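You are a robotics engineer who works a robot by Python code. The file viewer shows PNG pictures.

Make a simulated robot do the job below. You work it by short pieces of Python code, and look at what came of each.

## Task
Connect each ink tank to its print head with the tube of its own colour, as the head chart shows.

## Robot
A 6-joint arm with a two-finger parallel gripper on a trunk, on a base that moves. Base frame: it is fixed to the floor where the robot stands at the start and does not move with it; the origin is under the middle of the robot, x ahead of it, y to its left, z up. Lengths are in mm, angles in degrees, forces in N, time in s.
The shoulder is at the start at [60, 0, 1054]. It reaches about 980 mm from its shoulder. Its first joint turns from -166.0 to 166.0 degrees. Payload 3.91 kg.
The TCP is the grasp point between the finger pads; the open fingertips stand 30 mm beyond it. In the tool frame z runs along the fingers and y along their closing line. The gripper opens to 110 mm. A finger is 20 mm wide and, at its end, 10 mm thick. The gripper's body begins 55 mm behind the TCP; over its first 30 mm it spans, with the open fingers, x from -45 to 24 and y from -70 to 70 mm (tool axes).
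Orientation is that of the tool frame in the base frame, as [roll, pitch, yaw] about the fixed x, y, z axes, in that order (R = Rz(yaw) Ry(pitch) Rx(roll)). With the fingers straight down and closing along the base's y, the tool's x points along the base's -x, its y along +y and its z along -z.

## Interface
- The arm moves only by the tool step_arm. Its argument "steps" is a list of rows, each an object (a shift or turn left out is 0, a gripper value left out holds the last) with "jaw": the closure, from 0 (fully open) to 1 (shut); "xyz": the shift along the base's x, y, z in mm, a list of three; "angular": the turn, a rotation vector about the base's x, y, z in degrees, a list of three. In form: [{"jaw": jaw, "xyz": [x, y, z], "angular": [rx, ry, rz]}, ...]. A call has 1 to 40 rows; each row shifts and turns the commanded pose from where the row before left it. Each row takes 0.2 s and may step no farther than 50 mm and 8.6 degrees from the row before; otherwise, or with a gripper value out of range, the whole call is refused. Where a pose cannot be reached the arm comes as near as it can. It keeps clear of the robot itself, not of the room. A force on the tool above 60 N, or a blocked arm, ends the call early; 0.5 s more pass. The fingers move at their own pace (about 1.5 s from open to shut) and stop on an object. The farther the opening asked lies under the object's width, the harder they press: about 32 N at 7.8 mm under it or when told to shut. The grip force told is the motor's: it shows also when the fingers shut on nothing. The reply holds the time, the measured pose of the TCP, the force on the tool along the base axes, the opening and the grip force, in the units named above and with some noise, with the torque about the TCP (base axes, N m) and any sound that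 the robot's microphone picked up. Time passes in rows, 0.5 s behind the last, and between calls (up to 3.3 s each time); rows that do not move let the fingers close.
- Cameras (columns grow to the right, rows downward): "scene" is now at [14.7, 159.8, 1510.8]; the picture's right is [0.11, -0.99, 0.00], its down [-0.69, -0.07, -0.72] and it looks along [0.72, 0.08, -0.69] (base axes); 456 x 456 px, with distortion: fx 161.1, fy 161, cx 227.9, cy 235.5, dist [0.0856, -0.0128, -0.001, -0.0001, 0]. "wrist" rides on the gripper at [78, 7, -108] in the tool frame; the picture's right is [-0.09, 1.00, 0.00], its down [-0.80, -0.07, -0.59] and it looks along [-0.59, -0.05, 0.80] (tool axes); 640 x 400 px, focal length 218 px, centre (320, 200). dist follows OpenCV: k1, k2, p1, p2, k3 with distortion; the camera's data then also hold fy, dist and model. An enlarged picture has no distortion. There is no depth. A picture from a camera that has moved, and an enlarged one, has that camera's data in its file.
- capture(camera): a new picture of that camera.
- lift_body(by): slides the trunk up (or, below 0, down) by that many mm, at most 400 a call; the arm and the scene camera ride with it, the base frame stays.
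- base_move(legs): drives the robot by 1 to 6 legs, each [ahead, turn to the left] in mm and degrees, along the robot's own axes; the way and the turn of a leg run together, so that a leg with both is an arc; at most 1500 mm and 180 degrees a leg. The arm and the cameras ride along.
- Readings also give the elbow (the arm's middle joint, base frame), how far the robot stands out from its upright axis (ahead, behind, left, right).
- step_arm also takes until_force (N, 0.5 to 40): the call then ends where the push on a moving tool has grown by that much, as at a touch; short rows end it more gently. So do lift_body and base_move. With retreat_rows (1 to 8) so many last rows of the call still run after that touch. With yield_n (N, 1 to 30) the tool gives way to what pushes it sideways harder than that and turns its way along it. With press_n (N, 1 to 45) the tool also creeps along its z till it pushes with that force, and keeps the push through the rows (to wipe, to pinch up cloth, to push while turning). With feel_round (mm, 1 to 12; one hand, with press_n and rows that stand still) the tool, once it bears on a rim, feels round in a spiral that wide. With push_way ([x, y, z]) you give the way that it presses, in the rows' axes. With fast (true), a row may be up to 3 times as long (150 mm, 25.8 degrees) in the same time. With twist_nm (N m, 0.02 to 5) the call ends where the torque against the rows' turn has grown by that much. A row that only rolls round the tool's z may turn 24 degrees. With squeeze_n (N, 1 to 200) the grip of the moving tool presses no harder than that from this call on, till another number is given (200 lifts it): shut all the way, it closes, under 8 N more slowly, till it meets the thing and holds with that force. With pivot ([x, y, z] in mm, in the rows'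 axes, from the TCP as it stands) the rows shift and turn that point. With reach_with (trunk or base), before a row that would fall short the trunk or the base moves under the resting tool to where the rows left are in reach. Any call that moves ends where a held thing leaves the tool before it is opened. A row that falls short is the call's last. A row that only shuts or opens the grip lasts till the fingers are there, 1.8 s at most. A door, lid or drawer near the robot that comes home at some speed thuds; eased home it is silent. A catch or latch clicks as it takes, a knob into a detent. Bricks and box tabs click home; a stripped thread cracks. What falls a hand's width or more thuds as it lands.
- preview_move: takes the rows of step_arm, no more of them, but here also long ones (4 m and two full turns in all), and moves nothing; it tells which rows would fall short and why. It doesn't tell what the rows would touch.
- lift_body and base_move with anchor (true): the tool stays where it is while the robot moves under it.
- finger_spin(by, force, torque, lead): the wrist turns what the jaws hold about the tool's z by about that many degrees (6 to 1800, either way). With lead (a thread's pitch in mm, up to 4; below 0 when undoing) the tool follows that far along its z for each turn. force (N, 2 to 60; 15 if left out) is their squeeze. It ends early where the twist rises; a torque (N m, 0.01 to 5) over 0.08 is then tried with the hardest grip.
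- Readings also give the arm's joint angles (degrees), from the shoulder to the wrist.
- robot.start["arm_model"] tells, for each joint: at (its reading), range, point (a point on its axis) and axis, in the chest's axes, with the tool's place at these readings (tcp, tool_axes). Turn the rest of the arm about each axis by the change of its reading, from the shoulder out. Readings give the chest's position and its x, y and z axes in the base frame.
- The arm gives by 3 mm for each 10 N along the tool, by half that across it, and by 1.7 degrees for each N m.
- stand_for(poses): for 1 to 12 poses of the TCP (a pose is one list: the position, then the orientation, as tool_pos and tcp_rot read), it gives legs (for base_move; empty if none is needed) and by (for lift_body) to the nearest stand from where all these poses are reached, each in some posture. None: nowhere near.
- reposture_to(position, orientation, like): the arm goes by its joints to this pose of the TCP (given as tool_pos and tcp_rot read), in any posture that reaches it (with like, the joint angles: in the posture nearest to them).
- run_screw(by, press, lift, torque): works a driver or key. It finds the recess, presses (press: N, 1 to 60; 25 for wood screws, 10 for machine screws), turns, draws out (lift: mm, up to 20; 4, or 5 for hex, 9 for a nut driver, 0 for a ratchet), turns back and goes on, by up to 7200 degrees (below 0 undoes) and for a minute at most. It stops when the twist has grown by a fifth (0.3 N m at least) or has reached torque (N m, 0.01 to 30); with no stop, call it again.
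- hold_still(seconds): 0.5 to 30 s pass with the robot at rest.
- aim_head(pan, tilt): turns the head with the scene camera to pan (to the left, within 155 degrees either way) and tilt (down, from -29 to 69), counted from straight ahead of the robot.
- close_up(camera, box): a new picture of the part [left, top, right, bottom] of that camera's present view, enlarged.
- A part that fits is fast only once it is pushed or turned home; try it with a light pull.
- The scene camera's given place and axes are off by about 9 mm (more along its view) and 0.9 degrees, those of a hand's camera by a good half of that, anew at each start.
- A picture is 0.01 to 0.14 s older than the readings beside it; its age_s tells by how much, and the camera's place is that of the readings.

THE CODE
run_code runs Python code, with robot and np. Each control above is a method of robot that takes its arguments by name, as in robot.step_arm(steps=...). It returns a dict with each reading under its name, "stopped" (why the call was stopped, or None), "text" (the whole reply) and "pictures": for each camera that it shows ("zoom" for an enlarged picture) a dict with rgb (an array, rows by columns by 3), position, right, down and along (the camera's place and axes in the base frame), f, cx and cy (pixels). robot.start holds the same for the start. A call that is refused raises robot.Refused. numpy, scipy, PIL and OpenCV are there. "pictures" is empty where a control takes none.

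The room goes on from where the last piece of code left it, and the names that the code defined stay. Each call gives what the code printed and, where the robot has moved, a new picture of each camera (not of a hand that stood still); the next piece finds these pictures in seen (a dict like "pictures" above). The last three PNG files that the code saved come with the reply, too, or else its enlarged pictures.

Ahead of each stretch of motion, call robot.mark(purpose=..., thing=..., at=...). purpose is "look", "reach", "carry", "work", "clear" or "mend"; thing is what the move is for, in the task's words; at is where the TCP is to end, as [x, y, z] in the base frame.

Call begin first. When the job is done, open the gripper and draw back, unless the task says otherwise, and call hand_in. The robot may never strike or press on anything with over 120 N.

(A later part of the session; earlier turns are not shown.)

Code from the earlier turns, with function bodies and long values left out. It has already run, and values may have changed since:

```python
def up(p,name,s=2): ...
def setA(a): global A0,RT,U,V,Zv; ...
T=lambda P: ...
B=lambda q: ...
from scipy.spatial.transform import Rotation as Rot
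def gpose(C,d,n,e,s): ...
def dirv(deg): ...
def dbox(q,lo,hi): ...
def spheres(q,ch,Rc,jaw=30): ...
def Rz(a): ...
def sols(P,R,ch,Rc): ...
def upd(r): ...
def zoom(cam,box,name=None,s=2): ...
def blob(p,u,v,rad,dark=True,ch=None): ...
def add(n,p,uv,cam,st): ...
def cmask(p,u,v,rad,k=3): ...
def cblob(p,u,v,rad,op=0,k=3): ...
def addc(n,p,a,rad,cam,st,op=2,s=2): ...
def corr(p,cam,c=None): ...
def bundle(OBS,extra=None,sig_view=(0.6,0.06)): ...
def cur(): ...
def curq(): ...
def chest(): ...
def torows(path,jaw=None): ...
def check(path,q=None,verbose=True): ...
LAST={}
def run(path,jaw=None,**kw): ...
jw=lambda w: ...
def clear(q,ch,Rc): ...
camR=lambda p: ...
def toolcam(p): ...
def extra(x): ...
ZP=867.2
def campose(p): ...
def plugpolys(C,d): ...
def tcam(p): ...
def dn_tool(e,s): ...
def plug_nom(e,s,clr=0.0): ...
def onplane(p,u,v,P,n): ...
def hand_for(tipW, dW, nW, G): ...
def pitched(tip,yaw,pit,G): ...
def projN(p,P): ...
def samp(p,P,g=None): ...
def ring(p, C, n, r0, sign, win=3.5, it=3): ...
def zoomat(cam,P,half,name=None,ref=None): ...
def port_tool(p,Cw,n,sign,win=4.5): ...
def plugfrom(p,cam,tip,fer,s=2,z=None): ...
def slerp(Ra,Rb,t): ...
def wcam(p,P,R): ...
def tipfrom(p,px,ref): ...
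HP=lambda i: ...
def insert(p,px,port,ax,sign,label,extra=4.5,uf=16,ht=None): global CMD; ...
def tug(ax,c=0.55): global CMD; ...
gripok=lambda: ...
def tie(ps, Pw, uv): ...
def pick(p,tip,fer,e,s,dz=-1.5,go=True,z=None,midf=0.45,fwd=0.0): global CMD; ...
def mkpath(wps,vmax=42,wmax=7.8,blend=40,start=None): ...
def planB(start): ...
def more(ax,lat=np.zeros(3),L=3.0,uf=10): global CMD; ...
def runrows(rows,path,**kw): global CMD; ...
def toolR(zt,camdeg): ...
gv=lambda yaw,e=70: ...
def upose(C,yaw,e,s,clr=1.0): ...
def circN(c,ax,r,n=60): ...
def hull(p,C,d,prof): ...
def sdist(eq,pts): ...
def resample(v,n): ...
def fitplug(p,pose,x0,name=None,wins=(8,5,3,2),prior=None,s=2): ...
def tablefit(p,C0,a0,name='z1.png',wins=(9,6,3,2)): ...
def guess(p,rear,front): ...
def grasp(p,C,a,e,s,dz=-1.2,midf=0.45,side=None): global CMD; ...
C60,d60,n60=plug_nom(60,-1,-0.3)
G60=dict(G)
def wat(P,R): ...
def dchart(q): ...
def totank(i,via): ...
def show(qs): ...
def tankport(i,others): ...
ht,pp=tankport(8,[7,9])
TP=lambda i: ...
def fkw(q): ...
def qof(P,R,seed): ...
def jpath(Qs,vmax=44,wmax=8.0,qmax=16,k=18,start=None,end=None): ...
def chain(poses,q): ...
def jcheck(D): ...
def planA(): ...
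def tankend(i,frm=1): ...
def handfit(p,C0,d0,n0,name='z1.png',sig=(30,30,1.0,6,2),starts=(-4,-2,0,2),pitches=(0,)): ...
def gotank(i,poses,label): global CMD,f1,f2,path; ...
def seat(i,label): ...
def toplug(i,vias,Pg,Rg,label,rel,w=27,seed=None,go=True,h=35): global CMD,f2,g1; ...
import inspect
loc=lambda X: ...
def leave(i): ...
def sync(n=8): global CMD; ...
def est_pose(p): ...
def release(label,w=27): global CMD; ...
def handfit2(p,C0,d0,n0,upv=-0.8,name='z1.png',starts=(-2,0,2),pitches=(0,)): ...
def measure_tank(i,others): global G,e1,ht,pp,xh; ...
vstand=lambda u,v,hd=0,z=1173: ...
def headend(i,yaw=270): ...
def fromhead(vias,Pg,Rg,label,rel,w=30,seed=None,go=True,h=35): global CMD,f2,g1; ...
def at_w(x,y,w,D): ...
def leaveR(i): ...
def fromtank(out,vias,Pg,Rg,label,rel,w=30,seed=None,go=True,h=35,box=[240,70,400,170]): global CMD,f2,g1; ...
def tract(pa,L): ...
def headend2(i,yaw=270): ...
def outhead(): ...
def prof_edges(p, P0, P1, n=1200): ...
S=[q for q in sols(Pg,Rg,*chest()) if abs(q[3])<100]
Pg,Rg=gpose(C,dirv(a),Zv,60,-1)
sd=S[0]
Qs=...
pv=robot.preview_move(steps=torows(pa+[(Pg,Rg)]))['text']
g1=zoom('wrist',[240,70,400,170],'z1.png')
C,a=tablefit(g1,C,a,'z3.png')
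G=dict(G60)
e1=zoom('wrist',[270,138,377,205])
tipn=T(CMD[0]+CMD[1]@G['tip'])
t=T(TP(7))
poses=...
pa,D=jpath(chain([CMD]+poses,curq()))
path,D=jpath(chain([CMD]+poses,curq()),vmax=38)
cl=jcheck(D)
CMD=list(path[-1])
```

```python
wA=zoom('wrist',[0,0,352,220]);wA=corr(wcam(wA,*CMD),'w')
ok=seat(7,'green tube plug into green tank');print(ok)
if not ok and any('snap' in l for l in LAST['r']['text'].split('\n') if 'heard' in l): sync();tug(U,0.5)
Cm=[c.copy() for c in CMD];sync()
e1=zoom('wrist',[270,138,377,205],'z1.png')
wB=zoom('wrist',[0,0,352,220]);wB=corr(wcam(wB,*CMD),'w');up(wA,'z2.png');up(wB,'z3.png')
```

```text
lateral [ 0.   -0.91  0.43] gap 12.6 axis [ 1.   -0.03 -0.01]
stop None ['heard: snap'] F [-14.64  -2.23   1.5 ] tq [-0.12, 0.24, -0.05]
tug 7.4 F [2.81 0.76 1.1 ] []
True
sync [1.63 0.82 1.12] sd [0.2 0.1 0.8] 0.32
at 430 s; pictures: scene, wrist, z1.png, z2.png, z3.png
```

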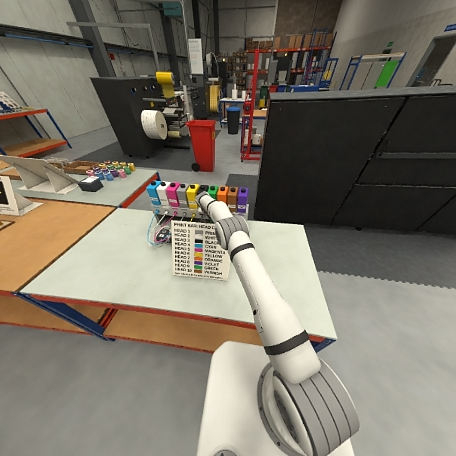

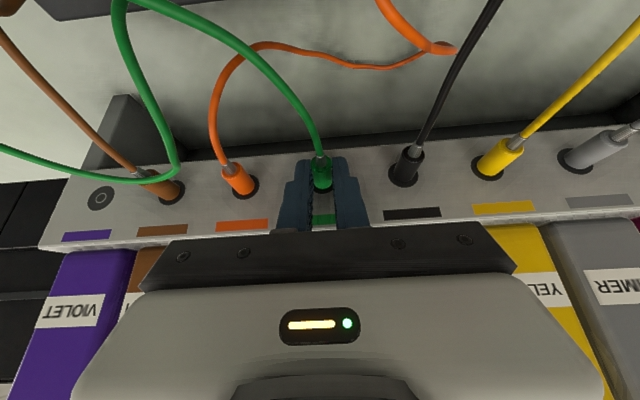

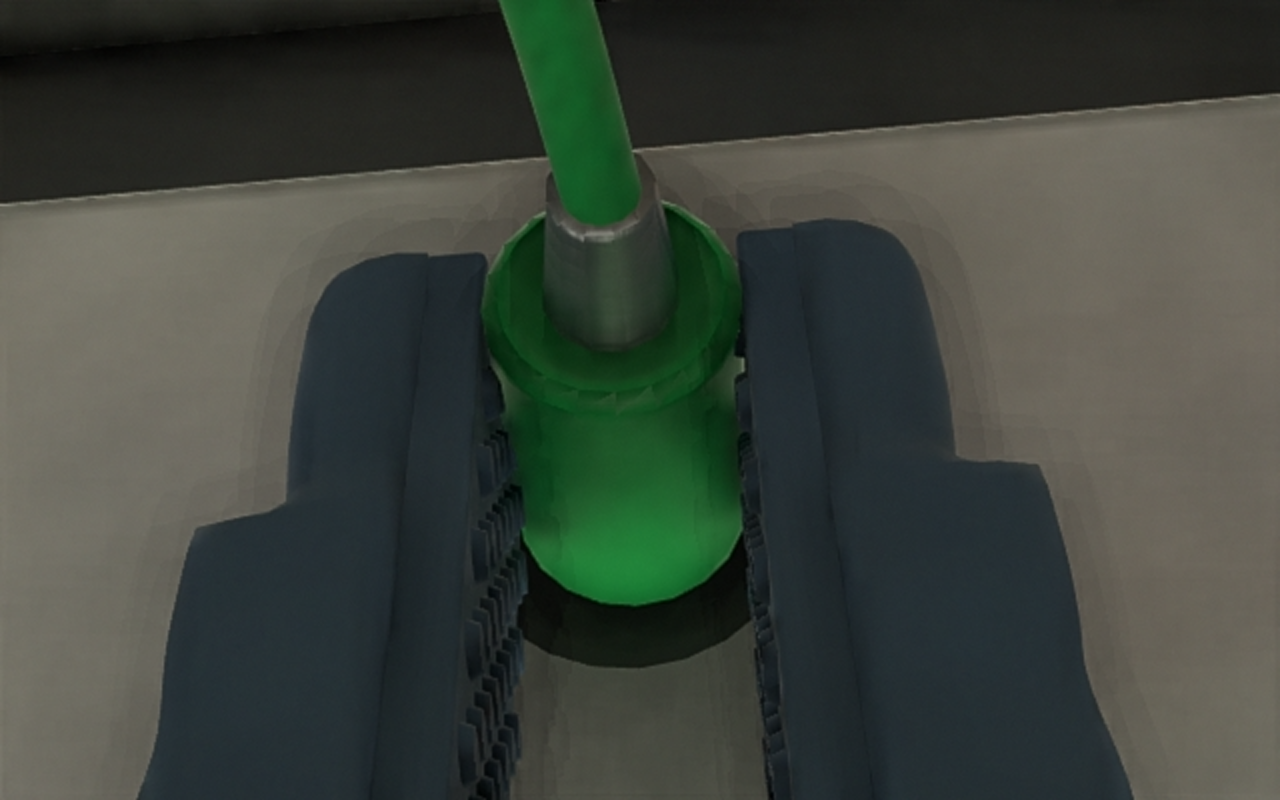

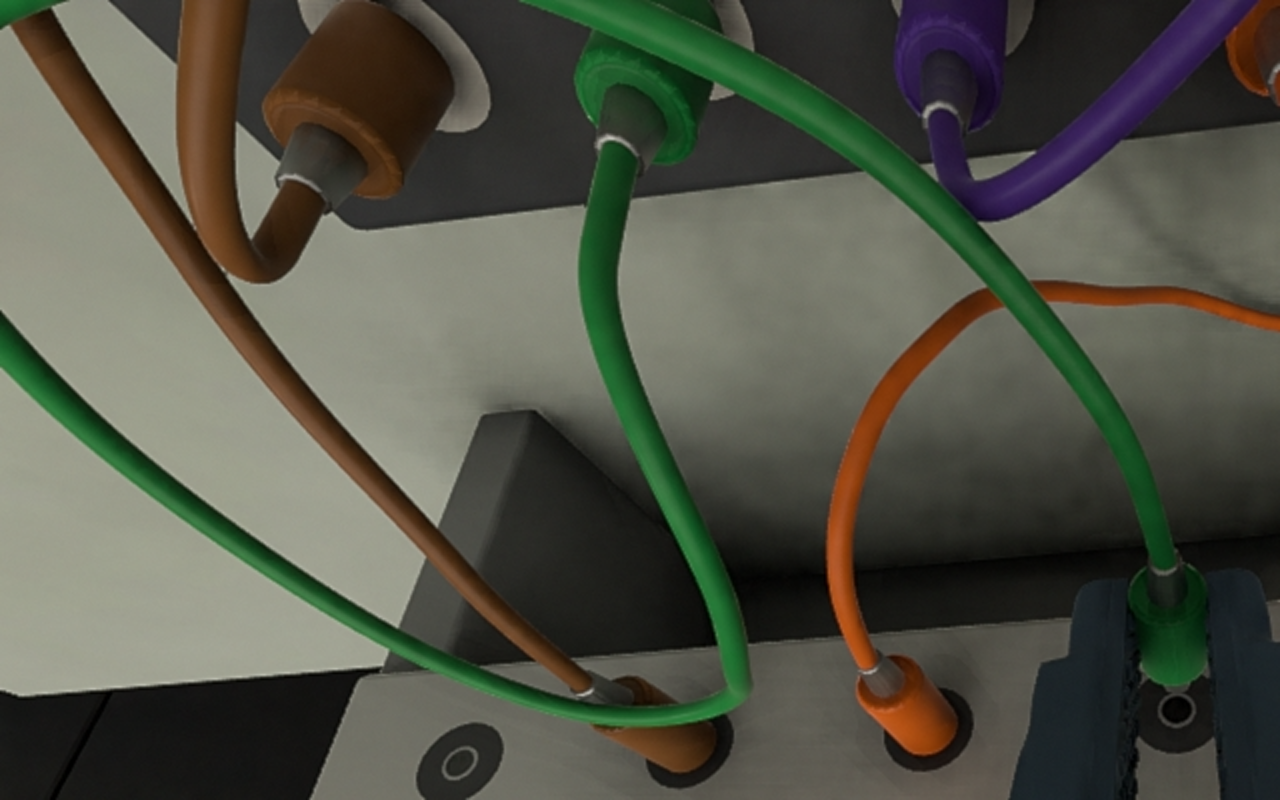

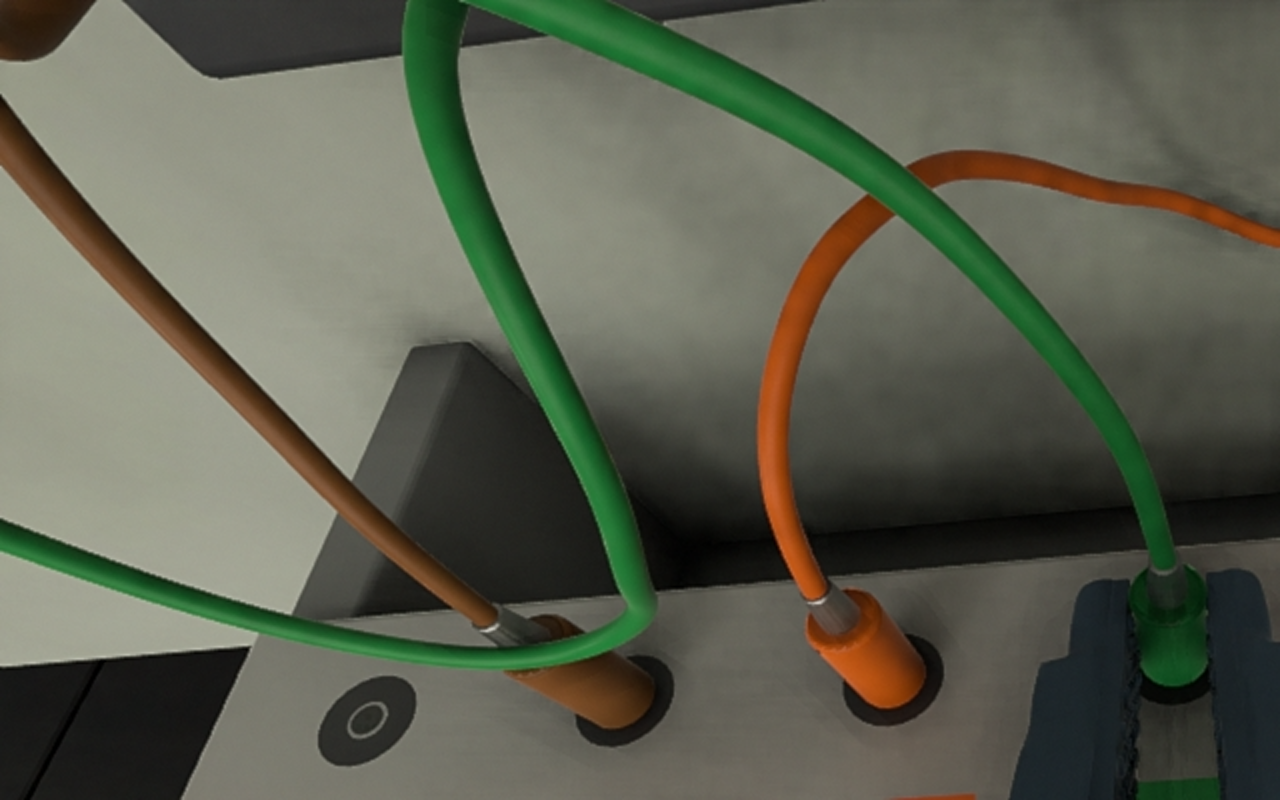

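```python
pc=wB
for x,y,w in [(1160,550,28),(900,190,42),(600,28,53),(433,40,54),(560,400,40),(640,600,36),(520,657,25),(300,628,26),(100,570,30),(0,535,32)]:print(T(at_w(x,y,w,4.3)).round())
C,a=B([770,-240,ZP]),-122
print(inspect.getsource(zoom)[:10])
fz=zoom('scene',[215,235,275,295],'z1.png')
```

```text
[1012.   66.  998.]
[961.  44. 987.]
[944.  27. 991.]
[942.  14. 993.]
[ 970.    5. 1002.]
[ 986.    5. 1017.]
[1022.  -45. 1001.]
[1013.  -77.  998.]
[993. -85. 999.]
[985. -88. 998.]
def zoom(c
at 430 s; pictures: z1.png
```

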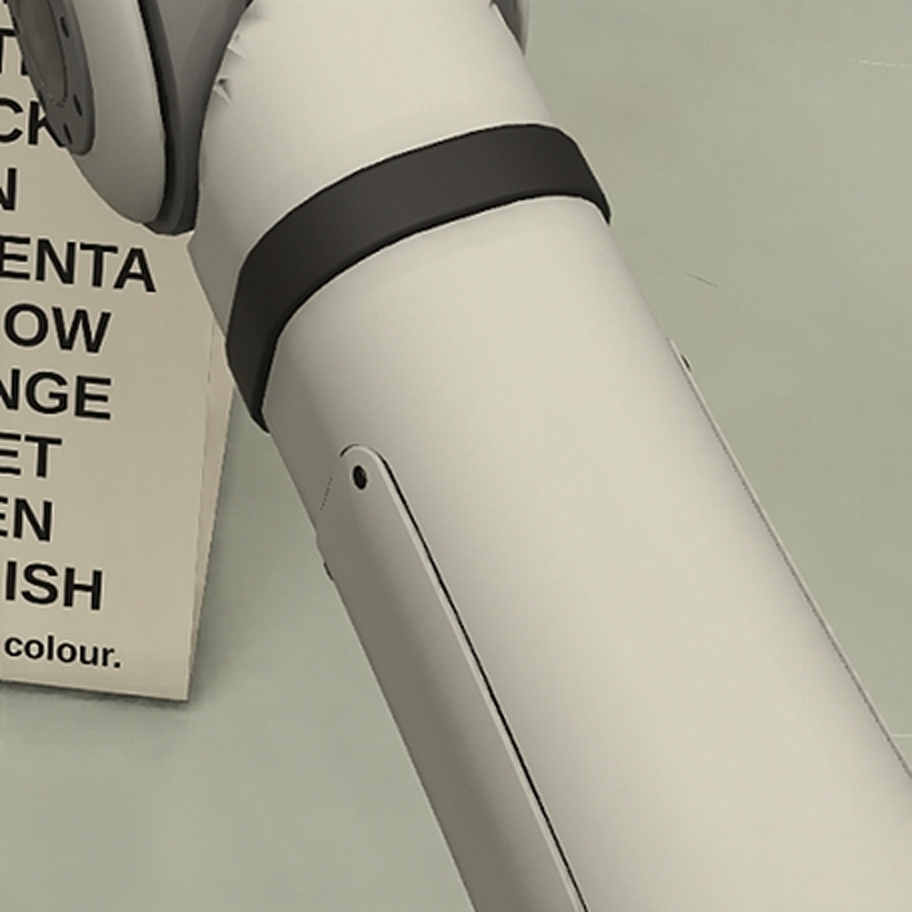

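```python
fz=zoom('scene',[215,195,295,275]);C,a=plugfrom(fz,'s',(466,851),(379,799))
for da in (0,-8,-14,-20):
  for e in (60,):
    Pg,Rg=gpose(C,dirv(a+da),Zv,e,-1);S=[q for q in sols(Pg,Rg,*chest()) if abs(q[3])<100]
    print(da,[(q.round().astype(int).tolist(),clear(q,*chest())['chart'],clear(q,*chest())['bar'],clear(qof(Pg+[0,0,35],Rg,q),*chest())['chart']) for q in S],T(Pg-205*Rg[:,2]).round())
```

```text
plug [ 783.88 -212.25  867.2 ] dir -119.2 len 50.2
0 [([-19, 58, 89, -22, 59, 155], (-10, 'fore'), (24, 'cam'), (-12, 'fore'))] [ 841. -110. 1069.]
-8 [([-17, 58, 87, -18, 62, 159], (0, 'fore'), (18, 'cam'), (-3, 'fore'))] [ 855. -119. 1069.]
-14 [([-16, 59, 85, -16, 63, 162], (9, 'fore'), (20, 'cam'), (7, 'fore'))] [ 864. -127. 1069.]
-20 [([-15, 60, 84, -13, 65, 165], (19, 'fore'), (27, 'cam'), (18, 'fore'))] [ 873. -136. 1069.]
at 430 s; pictures: 797_zoom.png
```

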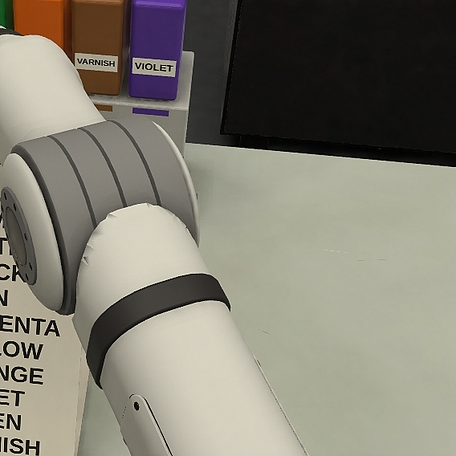

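```python
def Gfor(e):
    P_,R_=gpose(np.zeros(3),np.array([1.,0,0]),Zv,e,-1);Cc=R_.T@(-P_);return {'tip':Cc+27*R_.T@[1.,0,0],'d':R_.T@np.array([1.,0,0]),'n':R_.T@Zv},Cc
print(Gfor(60),G60,C60)
for e in (66,70,74,78):
    Ge,Ce=Gfor(e);P,R=pitched(T(TP(10))+[14,0,0],0,0,Ge);q=qof(P,R,np.array([-16,56,69,-18,37,30.]))
    pts={'block':T(P+R@[-45,0,-55]),'fingertip':T(P+R@[-10,0,30]),'fingeredge':T(P+R@[-10,0,0])}
    print(e,'tank',q.round(),clear(q,*chest()),{k:v.round() for k,v in pts.items()})
    for da in (0,-8,-14):
        Pg,Rg=gpose(C,dirv(a+da),Zv,e,-1);q=qof(Pg,Rg,np.array([-17,58,87,-18,62,159.]))
        print('   ',da,q.round().astype(int),clear(q,*chest())['chart'],clear(q,*chest())['bar'],clear(qof(Pg+[0,0,35],Rg,q),*chest())['chart'],clear(qof(Pg+[0,0,80],Rg,q),*chest())['chart'],T(Pg-205*Rg[:,2]).round())
```

```text
({'tip': array([-24.01,   0.  ,  42.13]), 'd': array([-0.87,  0.  ,  0.5 ]), 'n': array([-0.5 ,  0.  , -0.87])}, array([-0.63,  0.  , 28.63])) {'tip': array([-25.35,   0.48,  42.92]), 'd': array([-0.86,  0.01,  0.5 ]), 'n': array([-0.5 ,  0.  , -0.87])} [-1.18  0.   27.68]
66 tank [-15.  58.  63. -11.  37.  24.] {'chart': (66, 'cam'), 'rack': (9, 'finger'), 'bar': (107, 'finger'), 'table': (137, 'finger')} {'block': array([1054., -120., 1082.]), 'fingertip': array([1057., -119.,  990.]), 'fingeredge': array([1044., -119., 1017.])}
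    0 [-17  55  93 -20  52 153] (5, 'fore') (39, 'cam') (1, 'fore') (12, 'wrist') [ 831. -128. 1079.]
    -8 [-16  56  91 -17  54 157] (13, 'fore') (35, 'cam') (10, 'fore') (17, 'wrist') [ 842. -136. 1079.]
    -14 [-15  56  90 -14  56 160] (20, 'fore') (36, 'cam') (18, 'fore') (24, 'wrist') [ 850. -142. 1079.]
70 tank [-14.  60.  58.  -8.  43.  21.] {'chart': (69, 'cam'), 'rack': (7, 'finger'), 'bar': (108, 'finger'), 'table': (137, 'finger')} {'block': array([1060., -119., 1080.]), 'fingertip': array([1057., -119.,  989.]), 'fingeredge': array([1046., -119., 1017.])}
    0 [-16  53  96 -18  47 152] (15, 'fore') (49, 'cam') (14, 'fore') (24, 'wrist') [ 823. -142. 1085.]
    -8 [-15  54  94 -15  49 156] (23, 'fore') (46, 'cam') (20, 'fore') (28, 'wrist') [ 833. -148. 1085.]
    -14 [-15  54  93 -13  51 159] (29, 'fore') (47, 'cam') (26, 'fore') (33, 'wrist') [ 839. -153. 1085.]
74 tank [-14.  62.  52.  -6.  50.  19.] {'chart': (74, 'cam'), 'rack': (1, 'body'), 'bar': (109, 'finger'), 'table': (137, 'finger')} {'block': array([1067., -120., 1079.]), 'fingertip': array([1057., -119.,  987.]), 'fingeredge': array([1048., -119., 1016.])}
    0 [-15  52  98 -16  43 149] (27, 'fore') (59, 'cam') (28, 'fore') (26, 'cam') [ 816. -155. 1089.]
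    -8 [-15  52  97 -14  44 154] (33, 'fore') (56, 'cam') (32, 'fore') (40, 'wrist') [ 824. -160. 1089.]
    -14 [-14  53  96 -12  45 158] (38, 'fore') (58, 'cam') (36, 'fore') (43, 'wrist') [ 829. -164. 1089.]
78 tank [-14.  65.  45.  -4.  58.  17.] {'chart': (81, 'cam'), 'rack': (-6, 'body'), 'bar': (109, 'finger'), 'table': (136, 'finger')} {'block': array([1073., -119., 1076.]), 'fingertip': array([1057., -119.,  986.]), 'fingeredge': array([1050., -119., 1015.])}
    0 [-14  51 101 -14  38 146] (41, 'fore') (69, 'cam') (43, 'cam') (23, 'cam') [ 808. -169. 1093.]
    -8 [-14  51 100 -12  39 152] (45, 'fore') (67, 'cam') (46, 'fore') (38, 'cam') [ 814. -173. 1093.]
    -14 [-13  51  99 -10  40 156] (48, 'fore') (68, 'cam') (49, 'fore') (48, 'cam') [ 818. -176. 1093.]
at 430 s; pictures: none, as the robot has not moved
```

```python
G69,C69=Gfor(69);d69,n69=G69['d'],G69['n']
Cv,av=C,a
Pg,Rg=gpose(Cv,dirv(av-13),Zv,69,-1);sd=qof(Pg,Rg,np.array([-15,54,93,-13,51,159.]))
t=T(TP(7))
def planV():
    Qs=chain([CMD,pitched(t+[2,0,32],0,3,G60),pitched(t+[-4,-22,68],0,13,G60),pitched([1040,-130,1058],-2,14,G60),pitched([930,-300,1000],-62,4,G69)],curq())
    Qs+=chain([(Pg+B([8,-45,70]),Rg),(Pg+[0,0,35],Rg)],sd);return jpath(Qs)
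pa,D=planV();cl=jcheck(D);print(np.c_[D,[T(p[0]) for p in pa],[c['chart'][0] for c in cl],[c['rack'][0] for c in cl]].round().astype(int));print(robot.preview_move(steps=torows(pa+[(Pg,Rg)])[:40])['text'])
```

```text
rows 26 {'chart': (22, 'fore', 26), 'rack': (9, 'body', 5), 'bar': (75, 'cam', 26), 'table': (51, 'finger', 26)} maxstep [ 3.  6. 12.  5. 12.  9.]
[[ -29   70   40  -21   46   43 1033   66 1015   60   11]
 [ -29   69   40  -20   48   42 1029   66 1026   51   14]
 [ -29   69   34  -16   57   38 1026   60 1054   44   25]
 [ -27   71   24  -11   68   32 1025   43 1080   60   19]
 [ -24   69   26   -8   70   28 1029   11 1092   75   12]
 [ -21   63   38   -8   64   26 1031  -32 1093   78    9]
 [ -18   57   49   -7   58   24 1024  -76 1093   73   16]
 [ -16   53   58   -7   54   23 1011 -113 1092   64   28]
 [ -14   50   64   -8   51   28  998 -141 1086   57   38]
 [ -13   49   68  -10   50   36  989 -160 1076   51   45]
 [ -12   48   71  -12   50   44  979 -179 1067   46   57]
 [ -11   47   74  -14   49   53  967 -198 1058   44   70]
 [ -10   46   77  -16   48   62  955 -217 1050   43   80]
 [ -10   45   81  -19   47   70  941 -235 1042   46   96]
 [  -9   45   84  -21   47   79  926 -253 1034   51  116]
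 [  -8   44   87  -22   46   88  912 -264 1026   55  132]
 [  -8   44   88  -22   47   96  899 -265 1017   54  137]
 [  -9   44   89  -21   48  103  886 -263 1008   54  141]
 [  -9   45   90  -20   50  111  874 -261 1000   56  146]
 [  -9   45   91  -19   51  118  861 -259  992   61  154]
 [  -9   46   92  -18   52  126  849 -257  985   66  157]
 [ -10   46   92  -17   53  133  836 -254  979   72  152]
 [ -10   46   93  -16   54  141  823 -252  972   79  149]
 [ -10   47   94  -15   56  149  810 -250  966   76  148]
 [ -12   48   94  -14   56  154  800 -237  953   58  148]
 [ -14   50   94  -13   55  157  794 -213  935   32  153]
 [ -15   51   93  -13   54  158  791 -204  927   22  155]]
every row is in reach
at 430 s; pictures: scene, wrist
```

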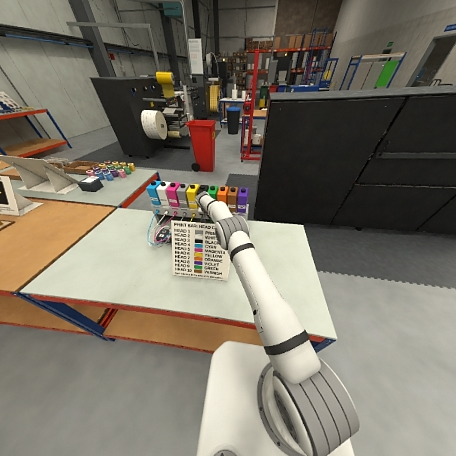

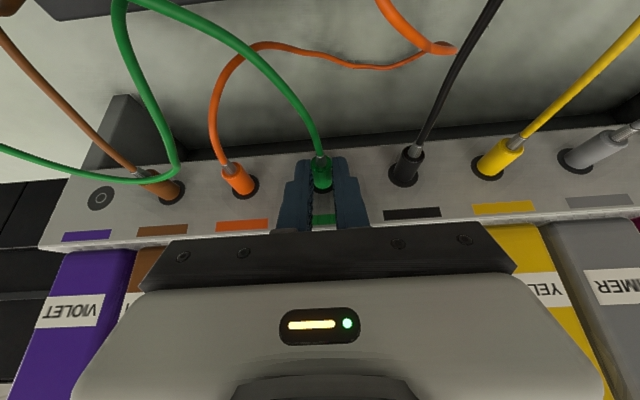

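```python
Pg,Rg=gpose(Cv,dirv(av-15),Zv,69,-1);sd=qof(Pg,Rg,sd)
def planV():
    Qs=chain([CMD,pitched(t+[2,0,32],0,3,G60),pitched(t+[-17,-22,68],0,13,G60),pitched([1030,-135,1058],-2,14,G60),pitched([925,-300,1000],-62,4,G69)],curq())
    Qs+=chain([(Pg+B([8,-45,70]),Rg),(Pg+[0,0,35]-V*4,Rg)],sd);return jpath(Qs)
pa,D=planV();cl=jcheck(D);print([c['chart'][0] for c in cl],[c['rack'][0] for c in cl][:9])
assert min(c['chart'][0] for c in cl)>24 and 'every row' in robot.preview_move(steps=torows(pa+[(Pg,Rg)])[:40])['text']
release('green tube plug',w=29);pa,D=planV();pa[0]=tuple(CMD)
robot.mark(purpose='reach',thing='violet tube, free plug',at=Pg.tolist());r=run(pa);CMD=list(pa[-1]);sync()
g1=zoom('wrist',[240,80,400,180],'z1.png');f2=zoom('scene',[205,195,285,275],'z2.png')
```

```text
rows 26 {'chart': (29, 'fore', 26), 'rack': (11, 'finger', 0), 'bar': (78, 'cam', 26), 'table': (51, 'finger', 26)} maxstep [3. 4. 8. 5. 8. 9.]
[60, 51, 38, 51, 62, 63, 60, 55, 52, 46, 42, 40, 41, 44, 50, 53, 52, 53, 56, 61, 67, 74, 81, 78, 63, 38, 29] [11, 15, 31, 31, 27, 27, 32, 41, 49]
sync [-2.71  0.2  -0.78] sd [0.  0.1 0.3] 0.14
t 436.2 stop None err [ 0.26 -0.55 -1.  ] 0.38 F [ 0.02 -0.41 -0.3 ] w 29.6 q [-14.  51.  93. -12.  55. 159.] chest z 1172.4
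sync [-0.3  -0.01 -0.56] sd [0.2 0.1 0.2] 0.42
at 436 s; pictures: scene, wrist, z1.png, z2.png
```

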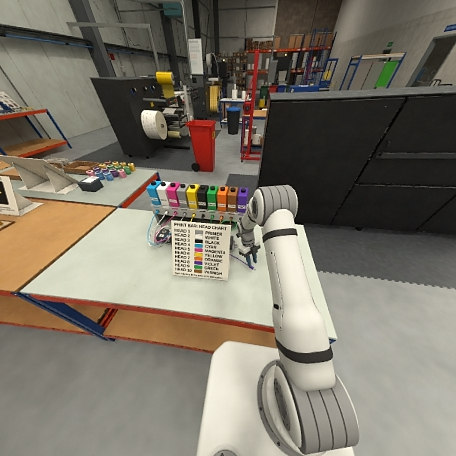

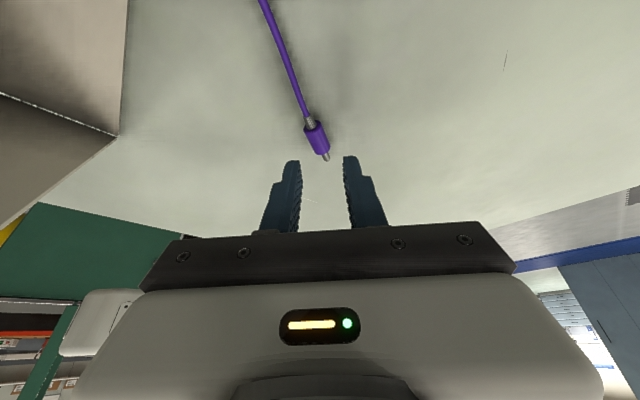

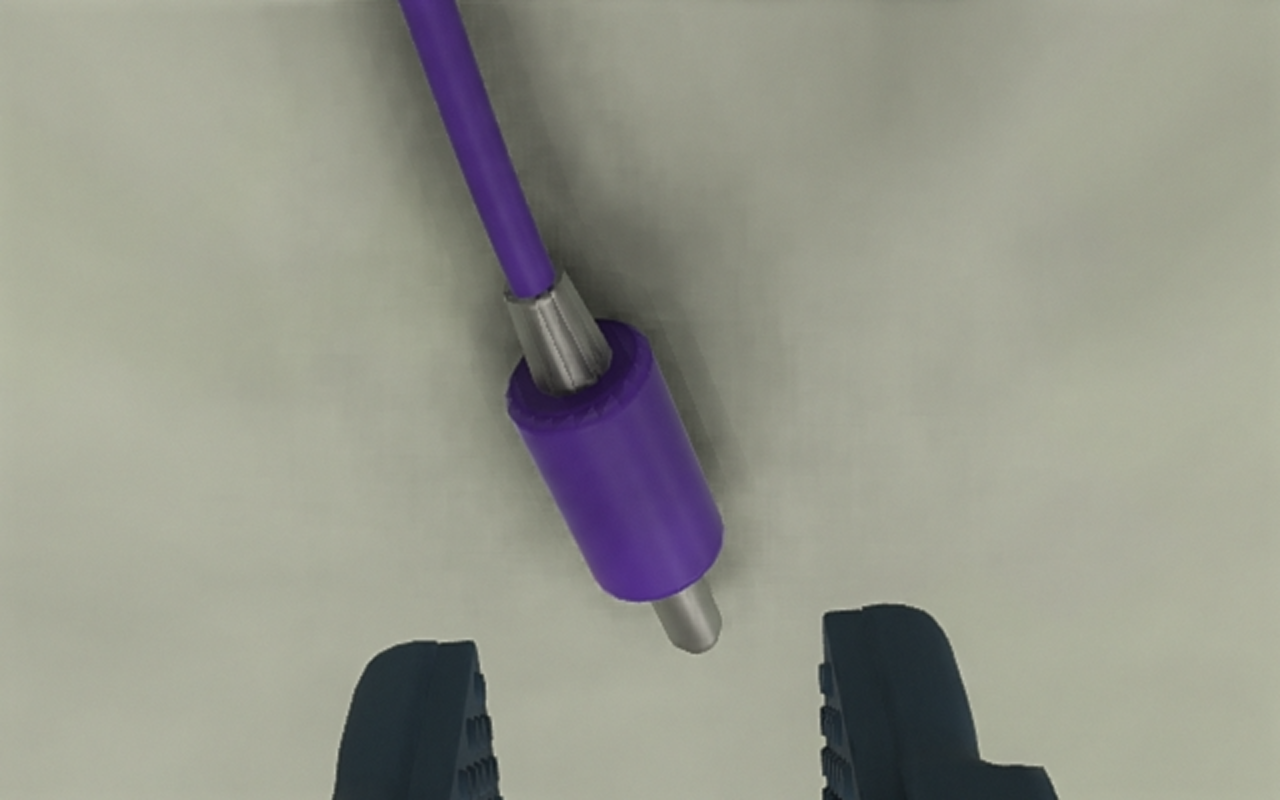

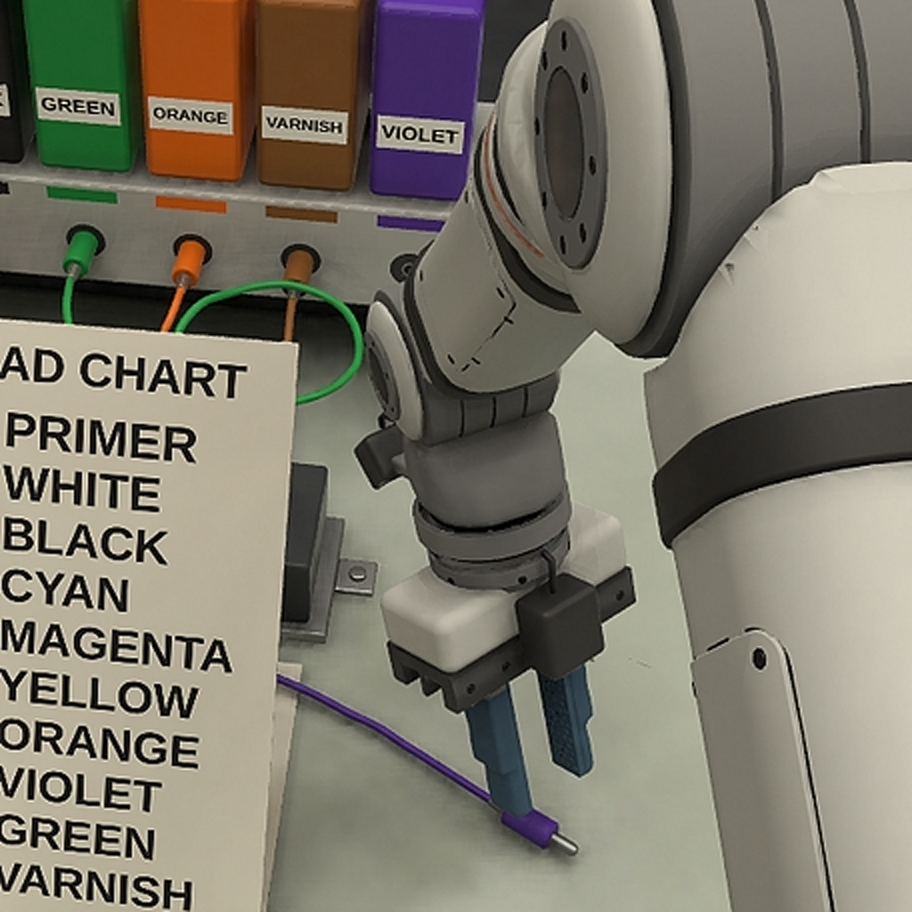

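```python
print(cur(),curq(),CMD)
print(G69, C69,d69,n69)
```

```text
(array([817.7, -46.6, 926.3]), array([[ 0.51,  0.84, -0.2 ],
       [ 0.78, -0.55, -0.3 ],
       [-0.36, -0.  , -0.93]])) [-14.3  51.   93.  -12.2  55.  159.1] [array([817.04, -46.18, 926.74]), array([[ 0.51,  0.84, -0.2 ],
       [ 0.78, -0.54, -0.3 ],
       [-0.36, -0.  , -0.93]])]
{'tip': array([-26.75,   0.  ,  37.15]), 'd': array([-0.93,  0.  ,  0.36]), 'n': array([-0.36,  0.  , -0.93])} [-1.55  0.   27.47] [-0.93  0.    0.36] [-0.36  0.   -0.93]
at 436 s; pictures: none, as the robot has not moved
```

```python
C,a=guess(g1,(580,375),(692,638)); print(T(C),a); C,a=tablefit(g1,C,a,'z3.png')
print(T(Cv),av)
P,R=cur()
Pg,Rg=gpose(C,dirv(av-15),Zv,69,-1); print(T(Pg-P),np.degrees(Rot.from_matrix(Rg@R.T).as_rotvec()))
q=qof(Pg+[0,0,-1.2],Rg,curq()); print(q,clear(q,*chest()))
```

```text
[ 783.08 -213.45  867.2 ] -121.49393913616349
fit [ 783.98 -212.1   867.2 ] -119.8 inliers 0.89
[ 783.88 -212.25  867.2 ] -119.1763994772007
[ -0.15   4.68 -34.01] [-0.13 -0.02  0.36]
[-14.82  54.86  92.04 -12.86  52.28 160.16] {'chart': (28, 'fore'), 'rack': (152, 'cam'), 'bar': (44, 'cam'), 'table': (15, 'finger')}
at 436 s; pictures: z3.png
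```

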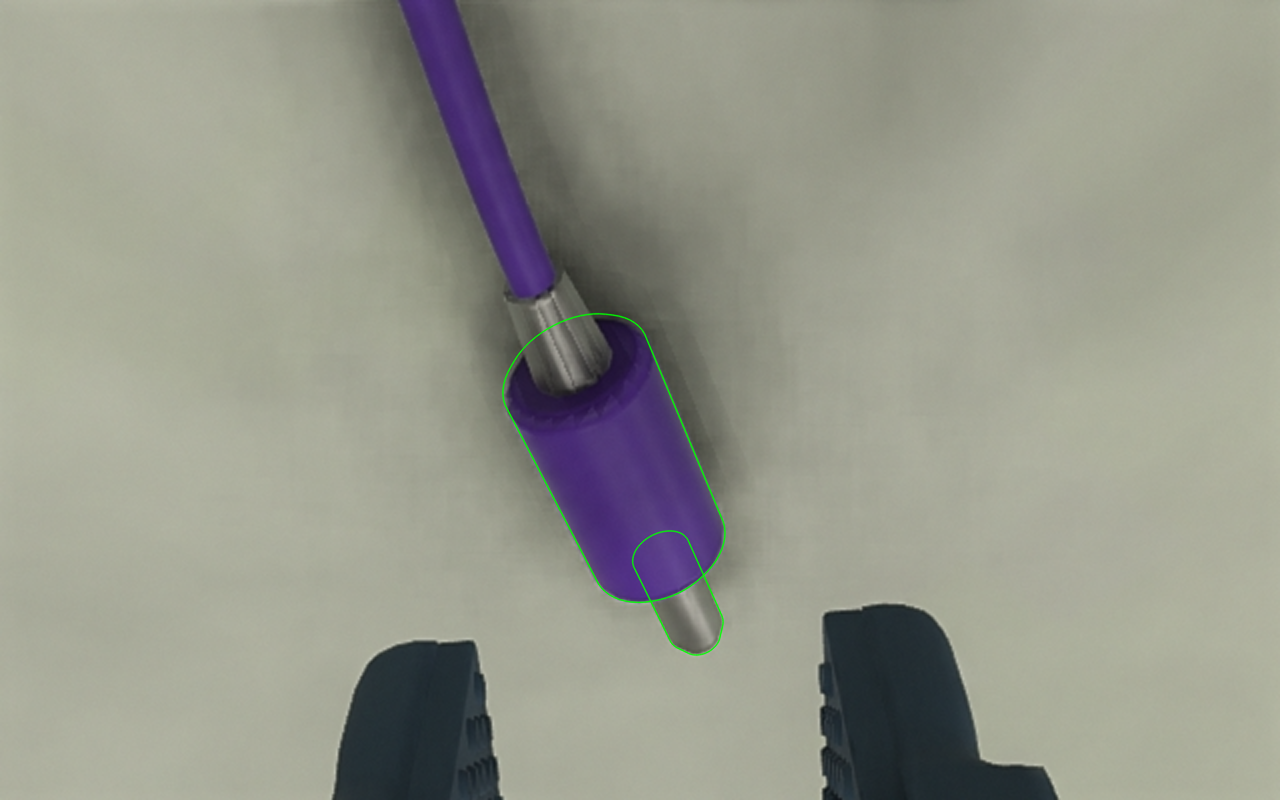

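```python
Cg=C-0.7*dirv(a)
robot.mark(purpose='reach',thing='violet tube, tank end',at=(Pg).tolist())
grasp(g1,Cg,av-15,69,-1)
G=dict(G69)
e1=zoom('wrist',[270,138,377,205]); Ch,dh,xh=handfit2(e1,C69,d69,n69,name='z1.png')
```

```text
delta [  0.76   4.74 -35.65] [-0.2  -0.14  0.35]
rows 4 ikerr 0.0 qmin [-15.  51.  92. -13.  52. 159.] qmax [-14.  55.  93. -12.  55. 160.] qend [-15.  55.  92. -13.  52. 160.] maxstep [0. 2. 1. 0. 1. 0.] {'chart': (27, 'fore', 2), 'rack': (151, 'cam', 0), 'bar': (44, 'cam', 4), 'table': (15, 'finger', 4)}
t 437.4 stop None err [2.31 0.02 0.21] 0.24 F [ 0.94 -0.91  2.7 ] w 29.6 q [-15.  55.  92. -13.  52. 160.] chest z 1172.4
grip 13.8 32.5 F [-0.06 -1.31  3.  ]
in hand: along,side,pitch,yaw [-0.39  0.01 -0.03 -1.11] inl 0.61
at 438 s; pictures: scene, wrist, z1.png
```

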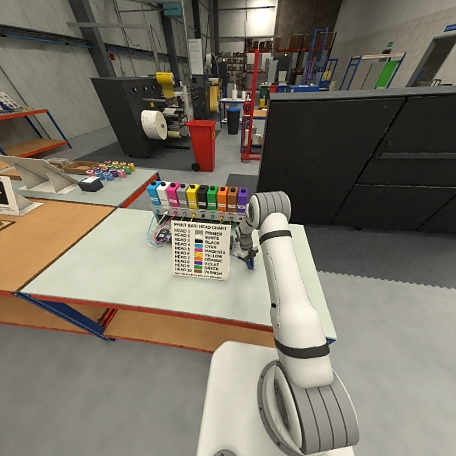

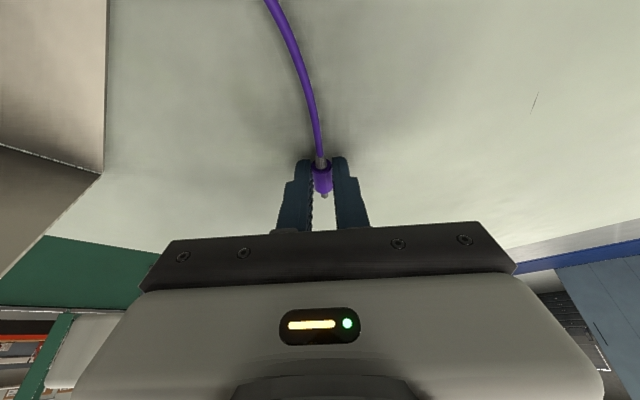

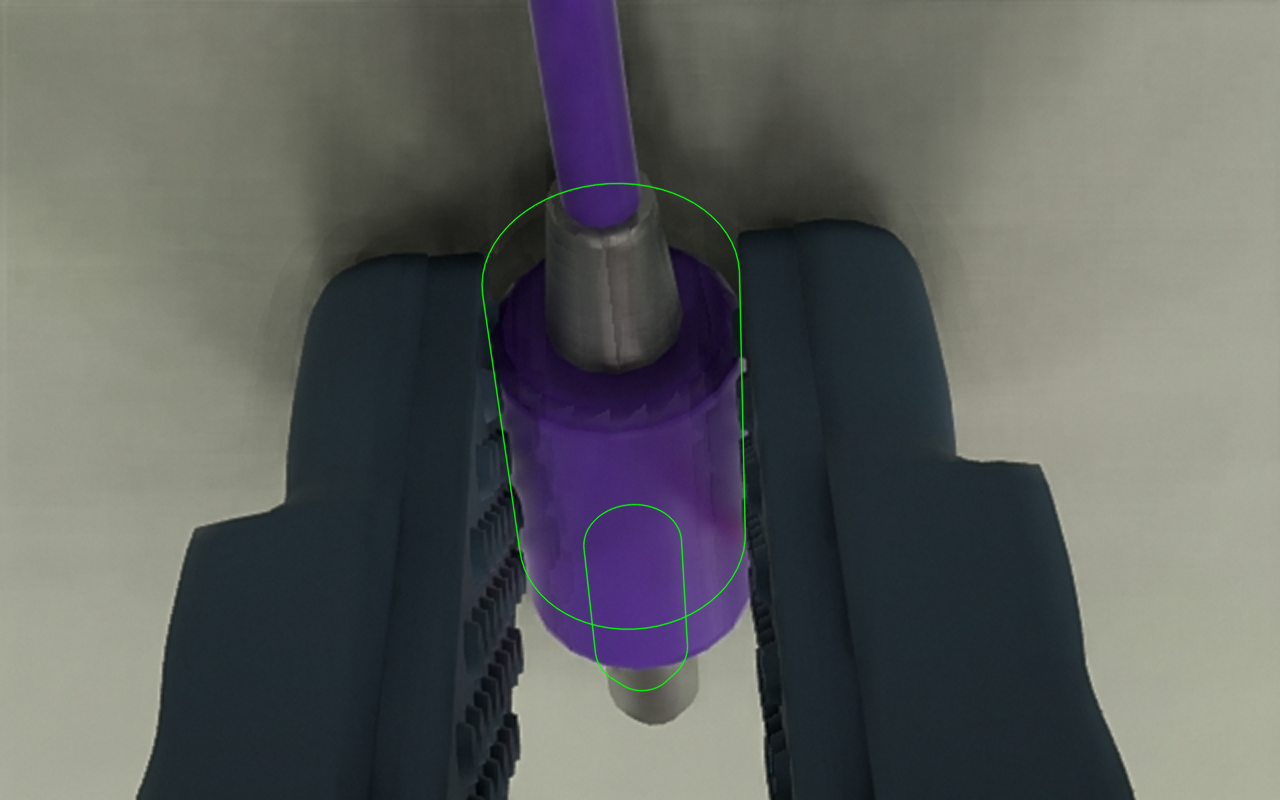

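```python
Ch,dh,xh=handfit2(e1,C69,d69,n69,name='z1.png',starts=(2,3.5,5,6.5),pitches=(0,-4,4))
print(Ch,dh)
Ch2,dh2,xh2=handfit2(e1,C69,d69,n69,upv=0.8,name='z2.png',starts=(2,3.5,5,6.5),pitches=(0,-4,4))
print(Ch2,dh2)
```

```text
in hand: along,side,pitch,yaw [ 4.21 -0.05 -0.1   0.12] inl 0.77
[-5.18 -0.03 29.74] [-0.93  0.    0.36]
in hand: along,side,pitch,yaw [ 2.64  0.18 -1.93 -0.32] inl 0.61
[-4.2   0.14 27.91] [-0.92 -0.01  0.39]
at 438 s; pictures: z1.png, z2.png
```

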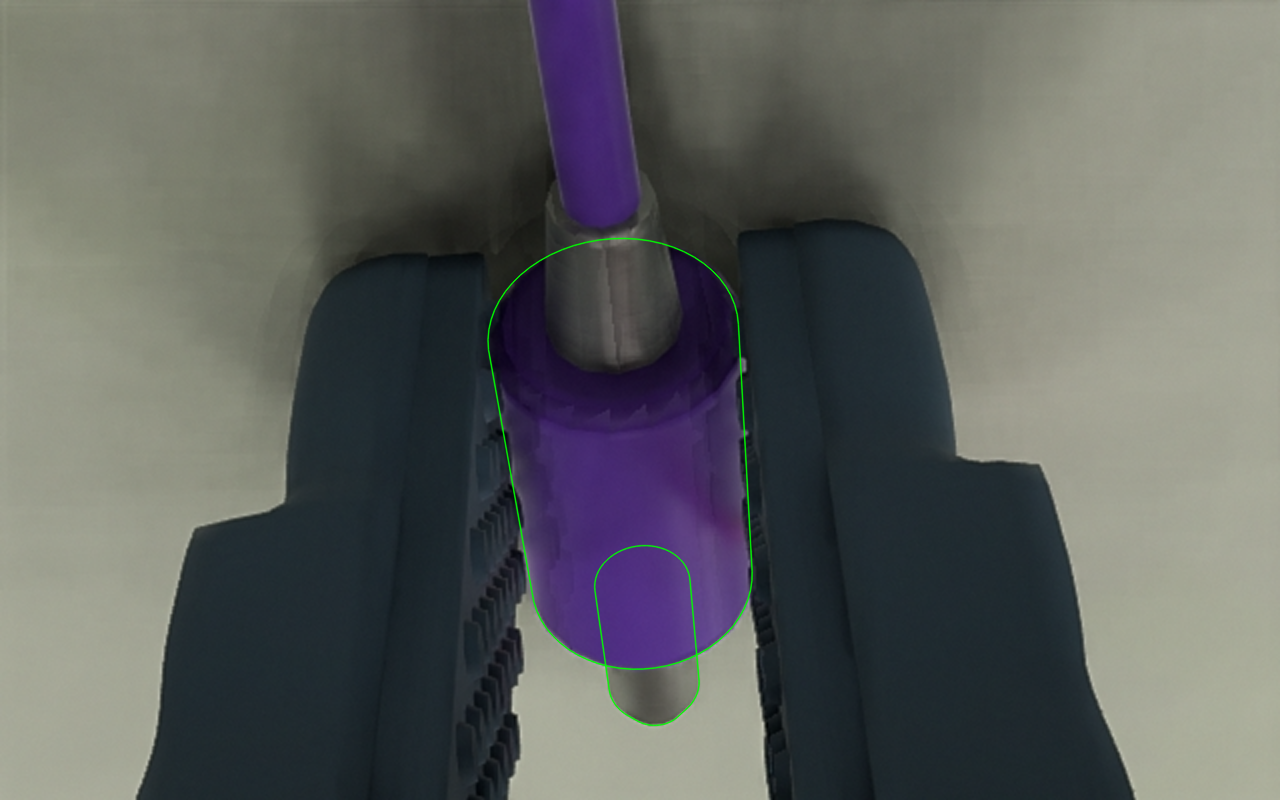

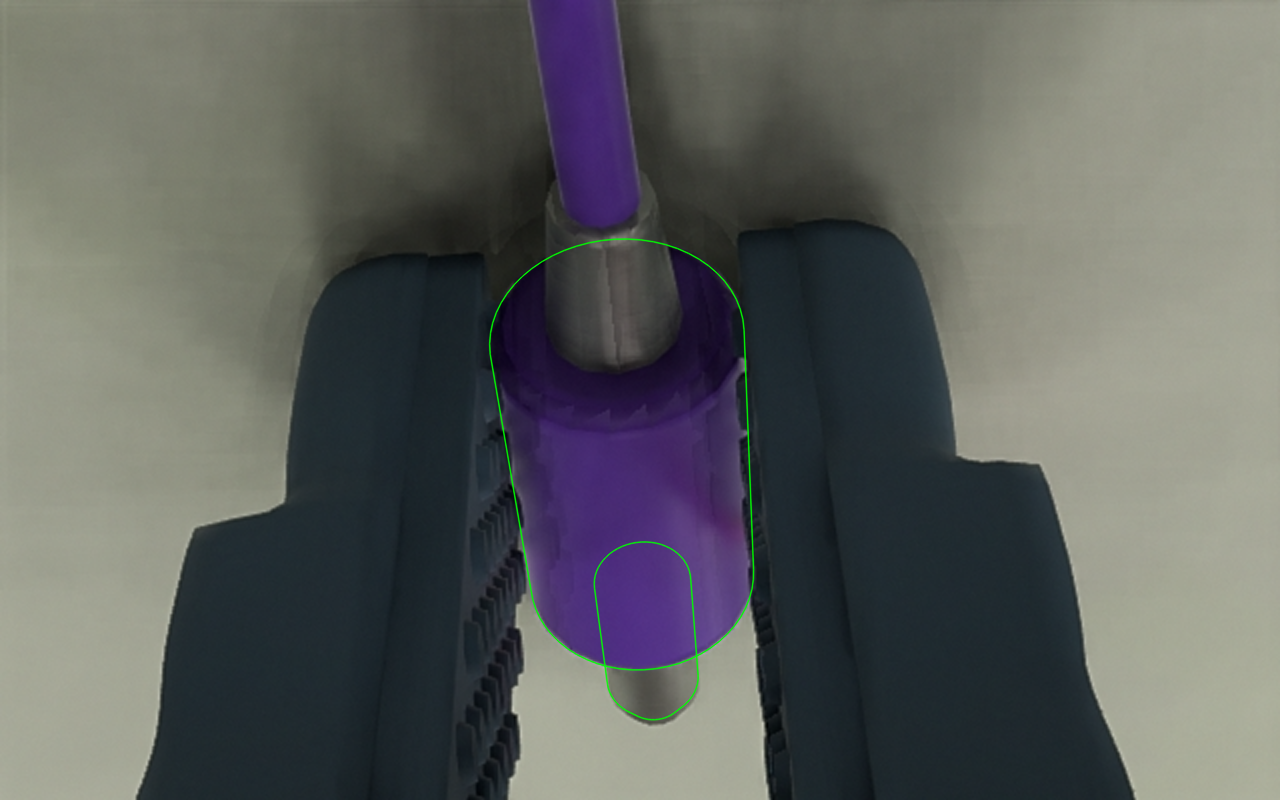

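```python
G={'tip':Ch+27*dh,'d':dh,'n':n69}
print(G, CMD[0], cur()[0])
t=T(TP(10))
p1=(CMD[0]+B([8,-45,70])-B([0,0,0]),CMD[1])
poses=[p1,pitched([925,-300,1000],-62,4,G),pitched([1030,-190,986],-8,2,G),pitched(t+[-15,-25,1],0,1,G),pitched(t+[-11,0,0],0,0,G)]
Qs=chain([CMD]+poses,curq())
for q in Qs:print(np.round(q),clear(q,*chest()))
path,D=jpath(Qs);cl=jcheck(D)
for pth,c in zip(path,cl):print(T(pth[0]+pth[1]@G['tip']).round(),c)
path[0]=tuple(CMD)
print(robot.preview_move(steps=torows(path)[:40])['text'])
qs=qof(*hand_for(TP(10)+U*14,U,Zv,G),Qs[-1]);print(qs,clear(qs,*chest()))
```

```text
{'tip': array([-30.37,   0.03,  39.46]), 'd': array([-0.93,  0.  ,  0.36]), 'n': array([-0.36,  0.  , -0.93])} [816.84 -41.38 891.09] [819.3 -40.7 891.3]
[-15.  55.  92. -13.  52. 160.] {'chart': (27, 'fore'), 'rack': (151, 'cam'), 'bar': (44, 'cam'), 'table': (15, 'finger')}
[-10.  47.  94. -14.  57. 155.] {'chart': (74, 'fore'), 'rack': (144, 'cam'), 'bar': (126, 'cam'), 'table': (85, 'finger')}
[ -8.  43.  88. -23.  46.  88.] {'chart': (51, 'cam'), 'rack': (138, 'body'), 'bar': (192, 'finger'), 'table': (152, 'finger')}
[-11.  51.  76. -11.  36.  29.] {'chart': (62, 'cam'), 'rack': (53, 'finger'), 'bar': (115, 'finger'), 'table': (137, 'finger')}
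[-13.  53.  71.  -8.  37.  21.] {'chart': (52, 'cam'), 'rack': (41, 'finger'), 'bar': (101, 'finger'), 'table': (139, 'finger')}
[-15.  54.  68. -10.  37.  24.] {'chart': (42, 'cam'), 'rack': (37, 'finger'), 'bar': (95, 'finger'), 'table': (138, 'finger')}
rows 22 {'chart': (27, 'fore', 0), 'rack': (37, 'finger', 22), 'bar': (44, 'cam', 0), 'table': (15, 'finger', 0)} maxstep [2. 3. 3. 2. 2. 9.]
[ 763. -234.  865.] {'chart': (27, 'fore'), 'rack': (151, 'cam'), 'bar': (44, 'cam'), 'table': (15, 'finger')}
[ 764. -240.  874.] {'chart': (33, 'fore'), 'rack': (149, 'cam'), 'bar': (54, 'cam'), 'table': (24, 'finger')}
[ 768. -258.  903.] {'chart': (48, 'fore'), 'rack': (145, 'cam'), 'bar': (87, 'cam'), 'table': (52, 'finger')}
[ 775. -275.  929.] {'chart': (68, 'fore'), 'rack': (144, 'cam'), 'bar': (118, 'cam'), 'table': (78, 'finger')}
[ 787. -284.  940.] {'chart': (78, 'wrist'), 'rack': (145, 'cam'), 'bar': (130, 'cam'), 'table': (90, 'finger')}
[ 804. -288.  945.] {'chart': (79, 'cam'), 'rack': (148, 'cam'), 'bar': (136, 'cam'), 'table': (96, 'finger')}
[ 820. -291.  950.] {'chart': (72, 'cam'), 'rack': (152, 'cam'), 'bar': (142, 'cam'), 'table': (102, 'finger')}
[ 838. -294.  956.] {'chart': (64, 'cam'), 'rack': (158, 'cam'), 'bar': (149, 'cam'), 'table': (109, 'finger')}
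[ 854. -297.  963.] {'chart': (58, 'cam'), 'rack': (156, 'body'), 'bar': (157, 'cam'), 'table': (116, 'finger')}
[ 871. -298.  970.] {'chart': (53, 'cam'), 'rack': (149, 'body'), 'bar': (164, 'cam'), 'table': (124, 'finger')}
[ 888. -300.  979.] {'chart': (50, 'cam'), 'rack': (144, 'body'), 'bar': (173, 'cam'), 'table': (132, 'finger')}
[ 904. -300.  987.] {'chart': (49, 'cam'), 'rack': (141, 'body'), 'bar': (181, 'cam'), 'table': (140, 'finger')}
[ 919. -299.  995.] {'chart': (49, 'cam'), 'rack': (138, 'body'), 'bar': (189, 'finger'), 'table': (148, 'finger')}
[ 936. -290.  997.] {'chart': (49, 'cam'), 'rack': (128, 'body'), 'bar': (182, 'finger'), 'table': (150, 'finger')}
[ 952. -276.  994.] {'chart': (47, 'cam'), 'rack': (114, 'body'), 'bar': (170, 'finger'), 'table': (147, 'finger')}
[ 968. -261.  992.] {'chart': (47, 'cam'), 'rack': (102, 'body'), 'bar': (158, 'finger'), 'table': (144, 'finger')}
[ 984. -244.  989.] {'chart': (48, 'cam'), 'rack': (91, 'body'), 'bar': (146, 'finger'), 'table': (142, 'finger')}
[ 998. -229.  988.] {'chart': (51, 'cam'), 'rack': (80, 'finger'), 'bar': (135, 'finger'), 'table': (140, 'finger')}
[1012. -212.  987.] {'chart': (55, 'cam'), 'rack': (67, 'finger'), 'bar': (125, 'finger'), 'table': (138, 'finger')}
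[1026. -194.  986.] {'chart': (58, 'cam'), 'rack': (56, 'finger'), 'bar': (116, 'finger'), 'table': (137, 'finger')}
[1039. -164.  988.] {'chart': (54, 'cam'), 'rack': (45, 'finger'), 'bar': (105, 'finger'), 'table': (138, 'finger')}
[1048. -130.  989.] {'chart': (45, 'cam'), 'rack': (38, 'finger'), 'bar': (96, 'finger'), 'table': (138, 'finger')}
[1050. -120.  988.] {'chart': (42, 'cam'), 'rack': (37, 'finger'), 'bar': (95, 'finger'), 'table': (138, 'finger')}
every row is in reach
[-14.67  58.31  60.51  -8.86  41.21  22.  ] {'chart': (64, 'cam'), 'rack': (12, 'finger'), 'bar': (106, 'finger'), 'table': (138, 'finger')}
at 438 s; pictures: scene, wrist
```

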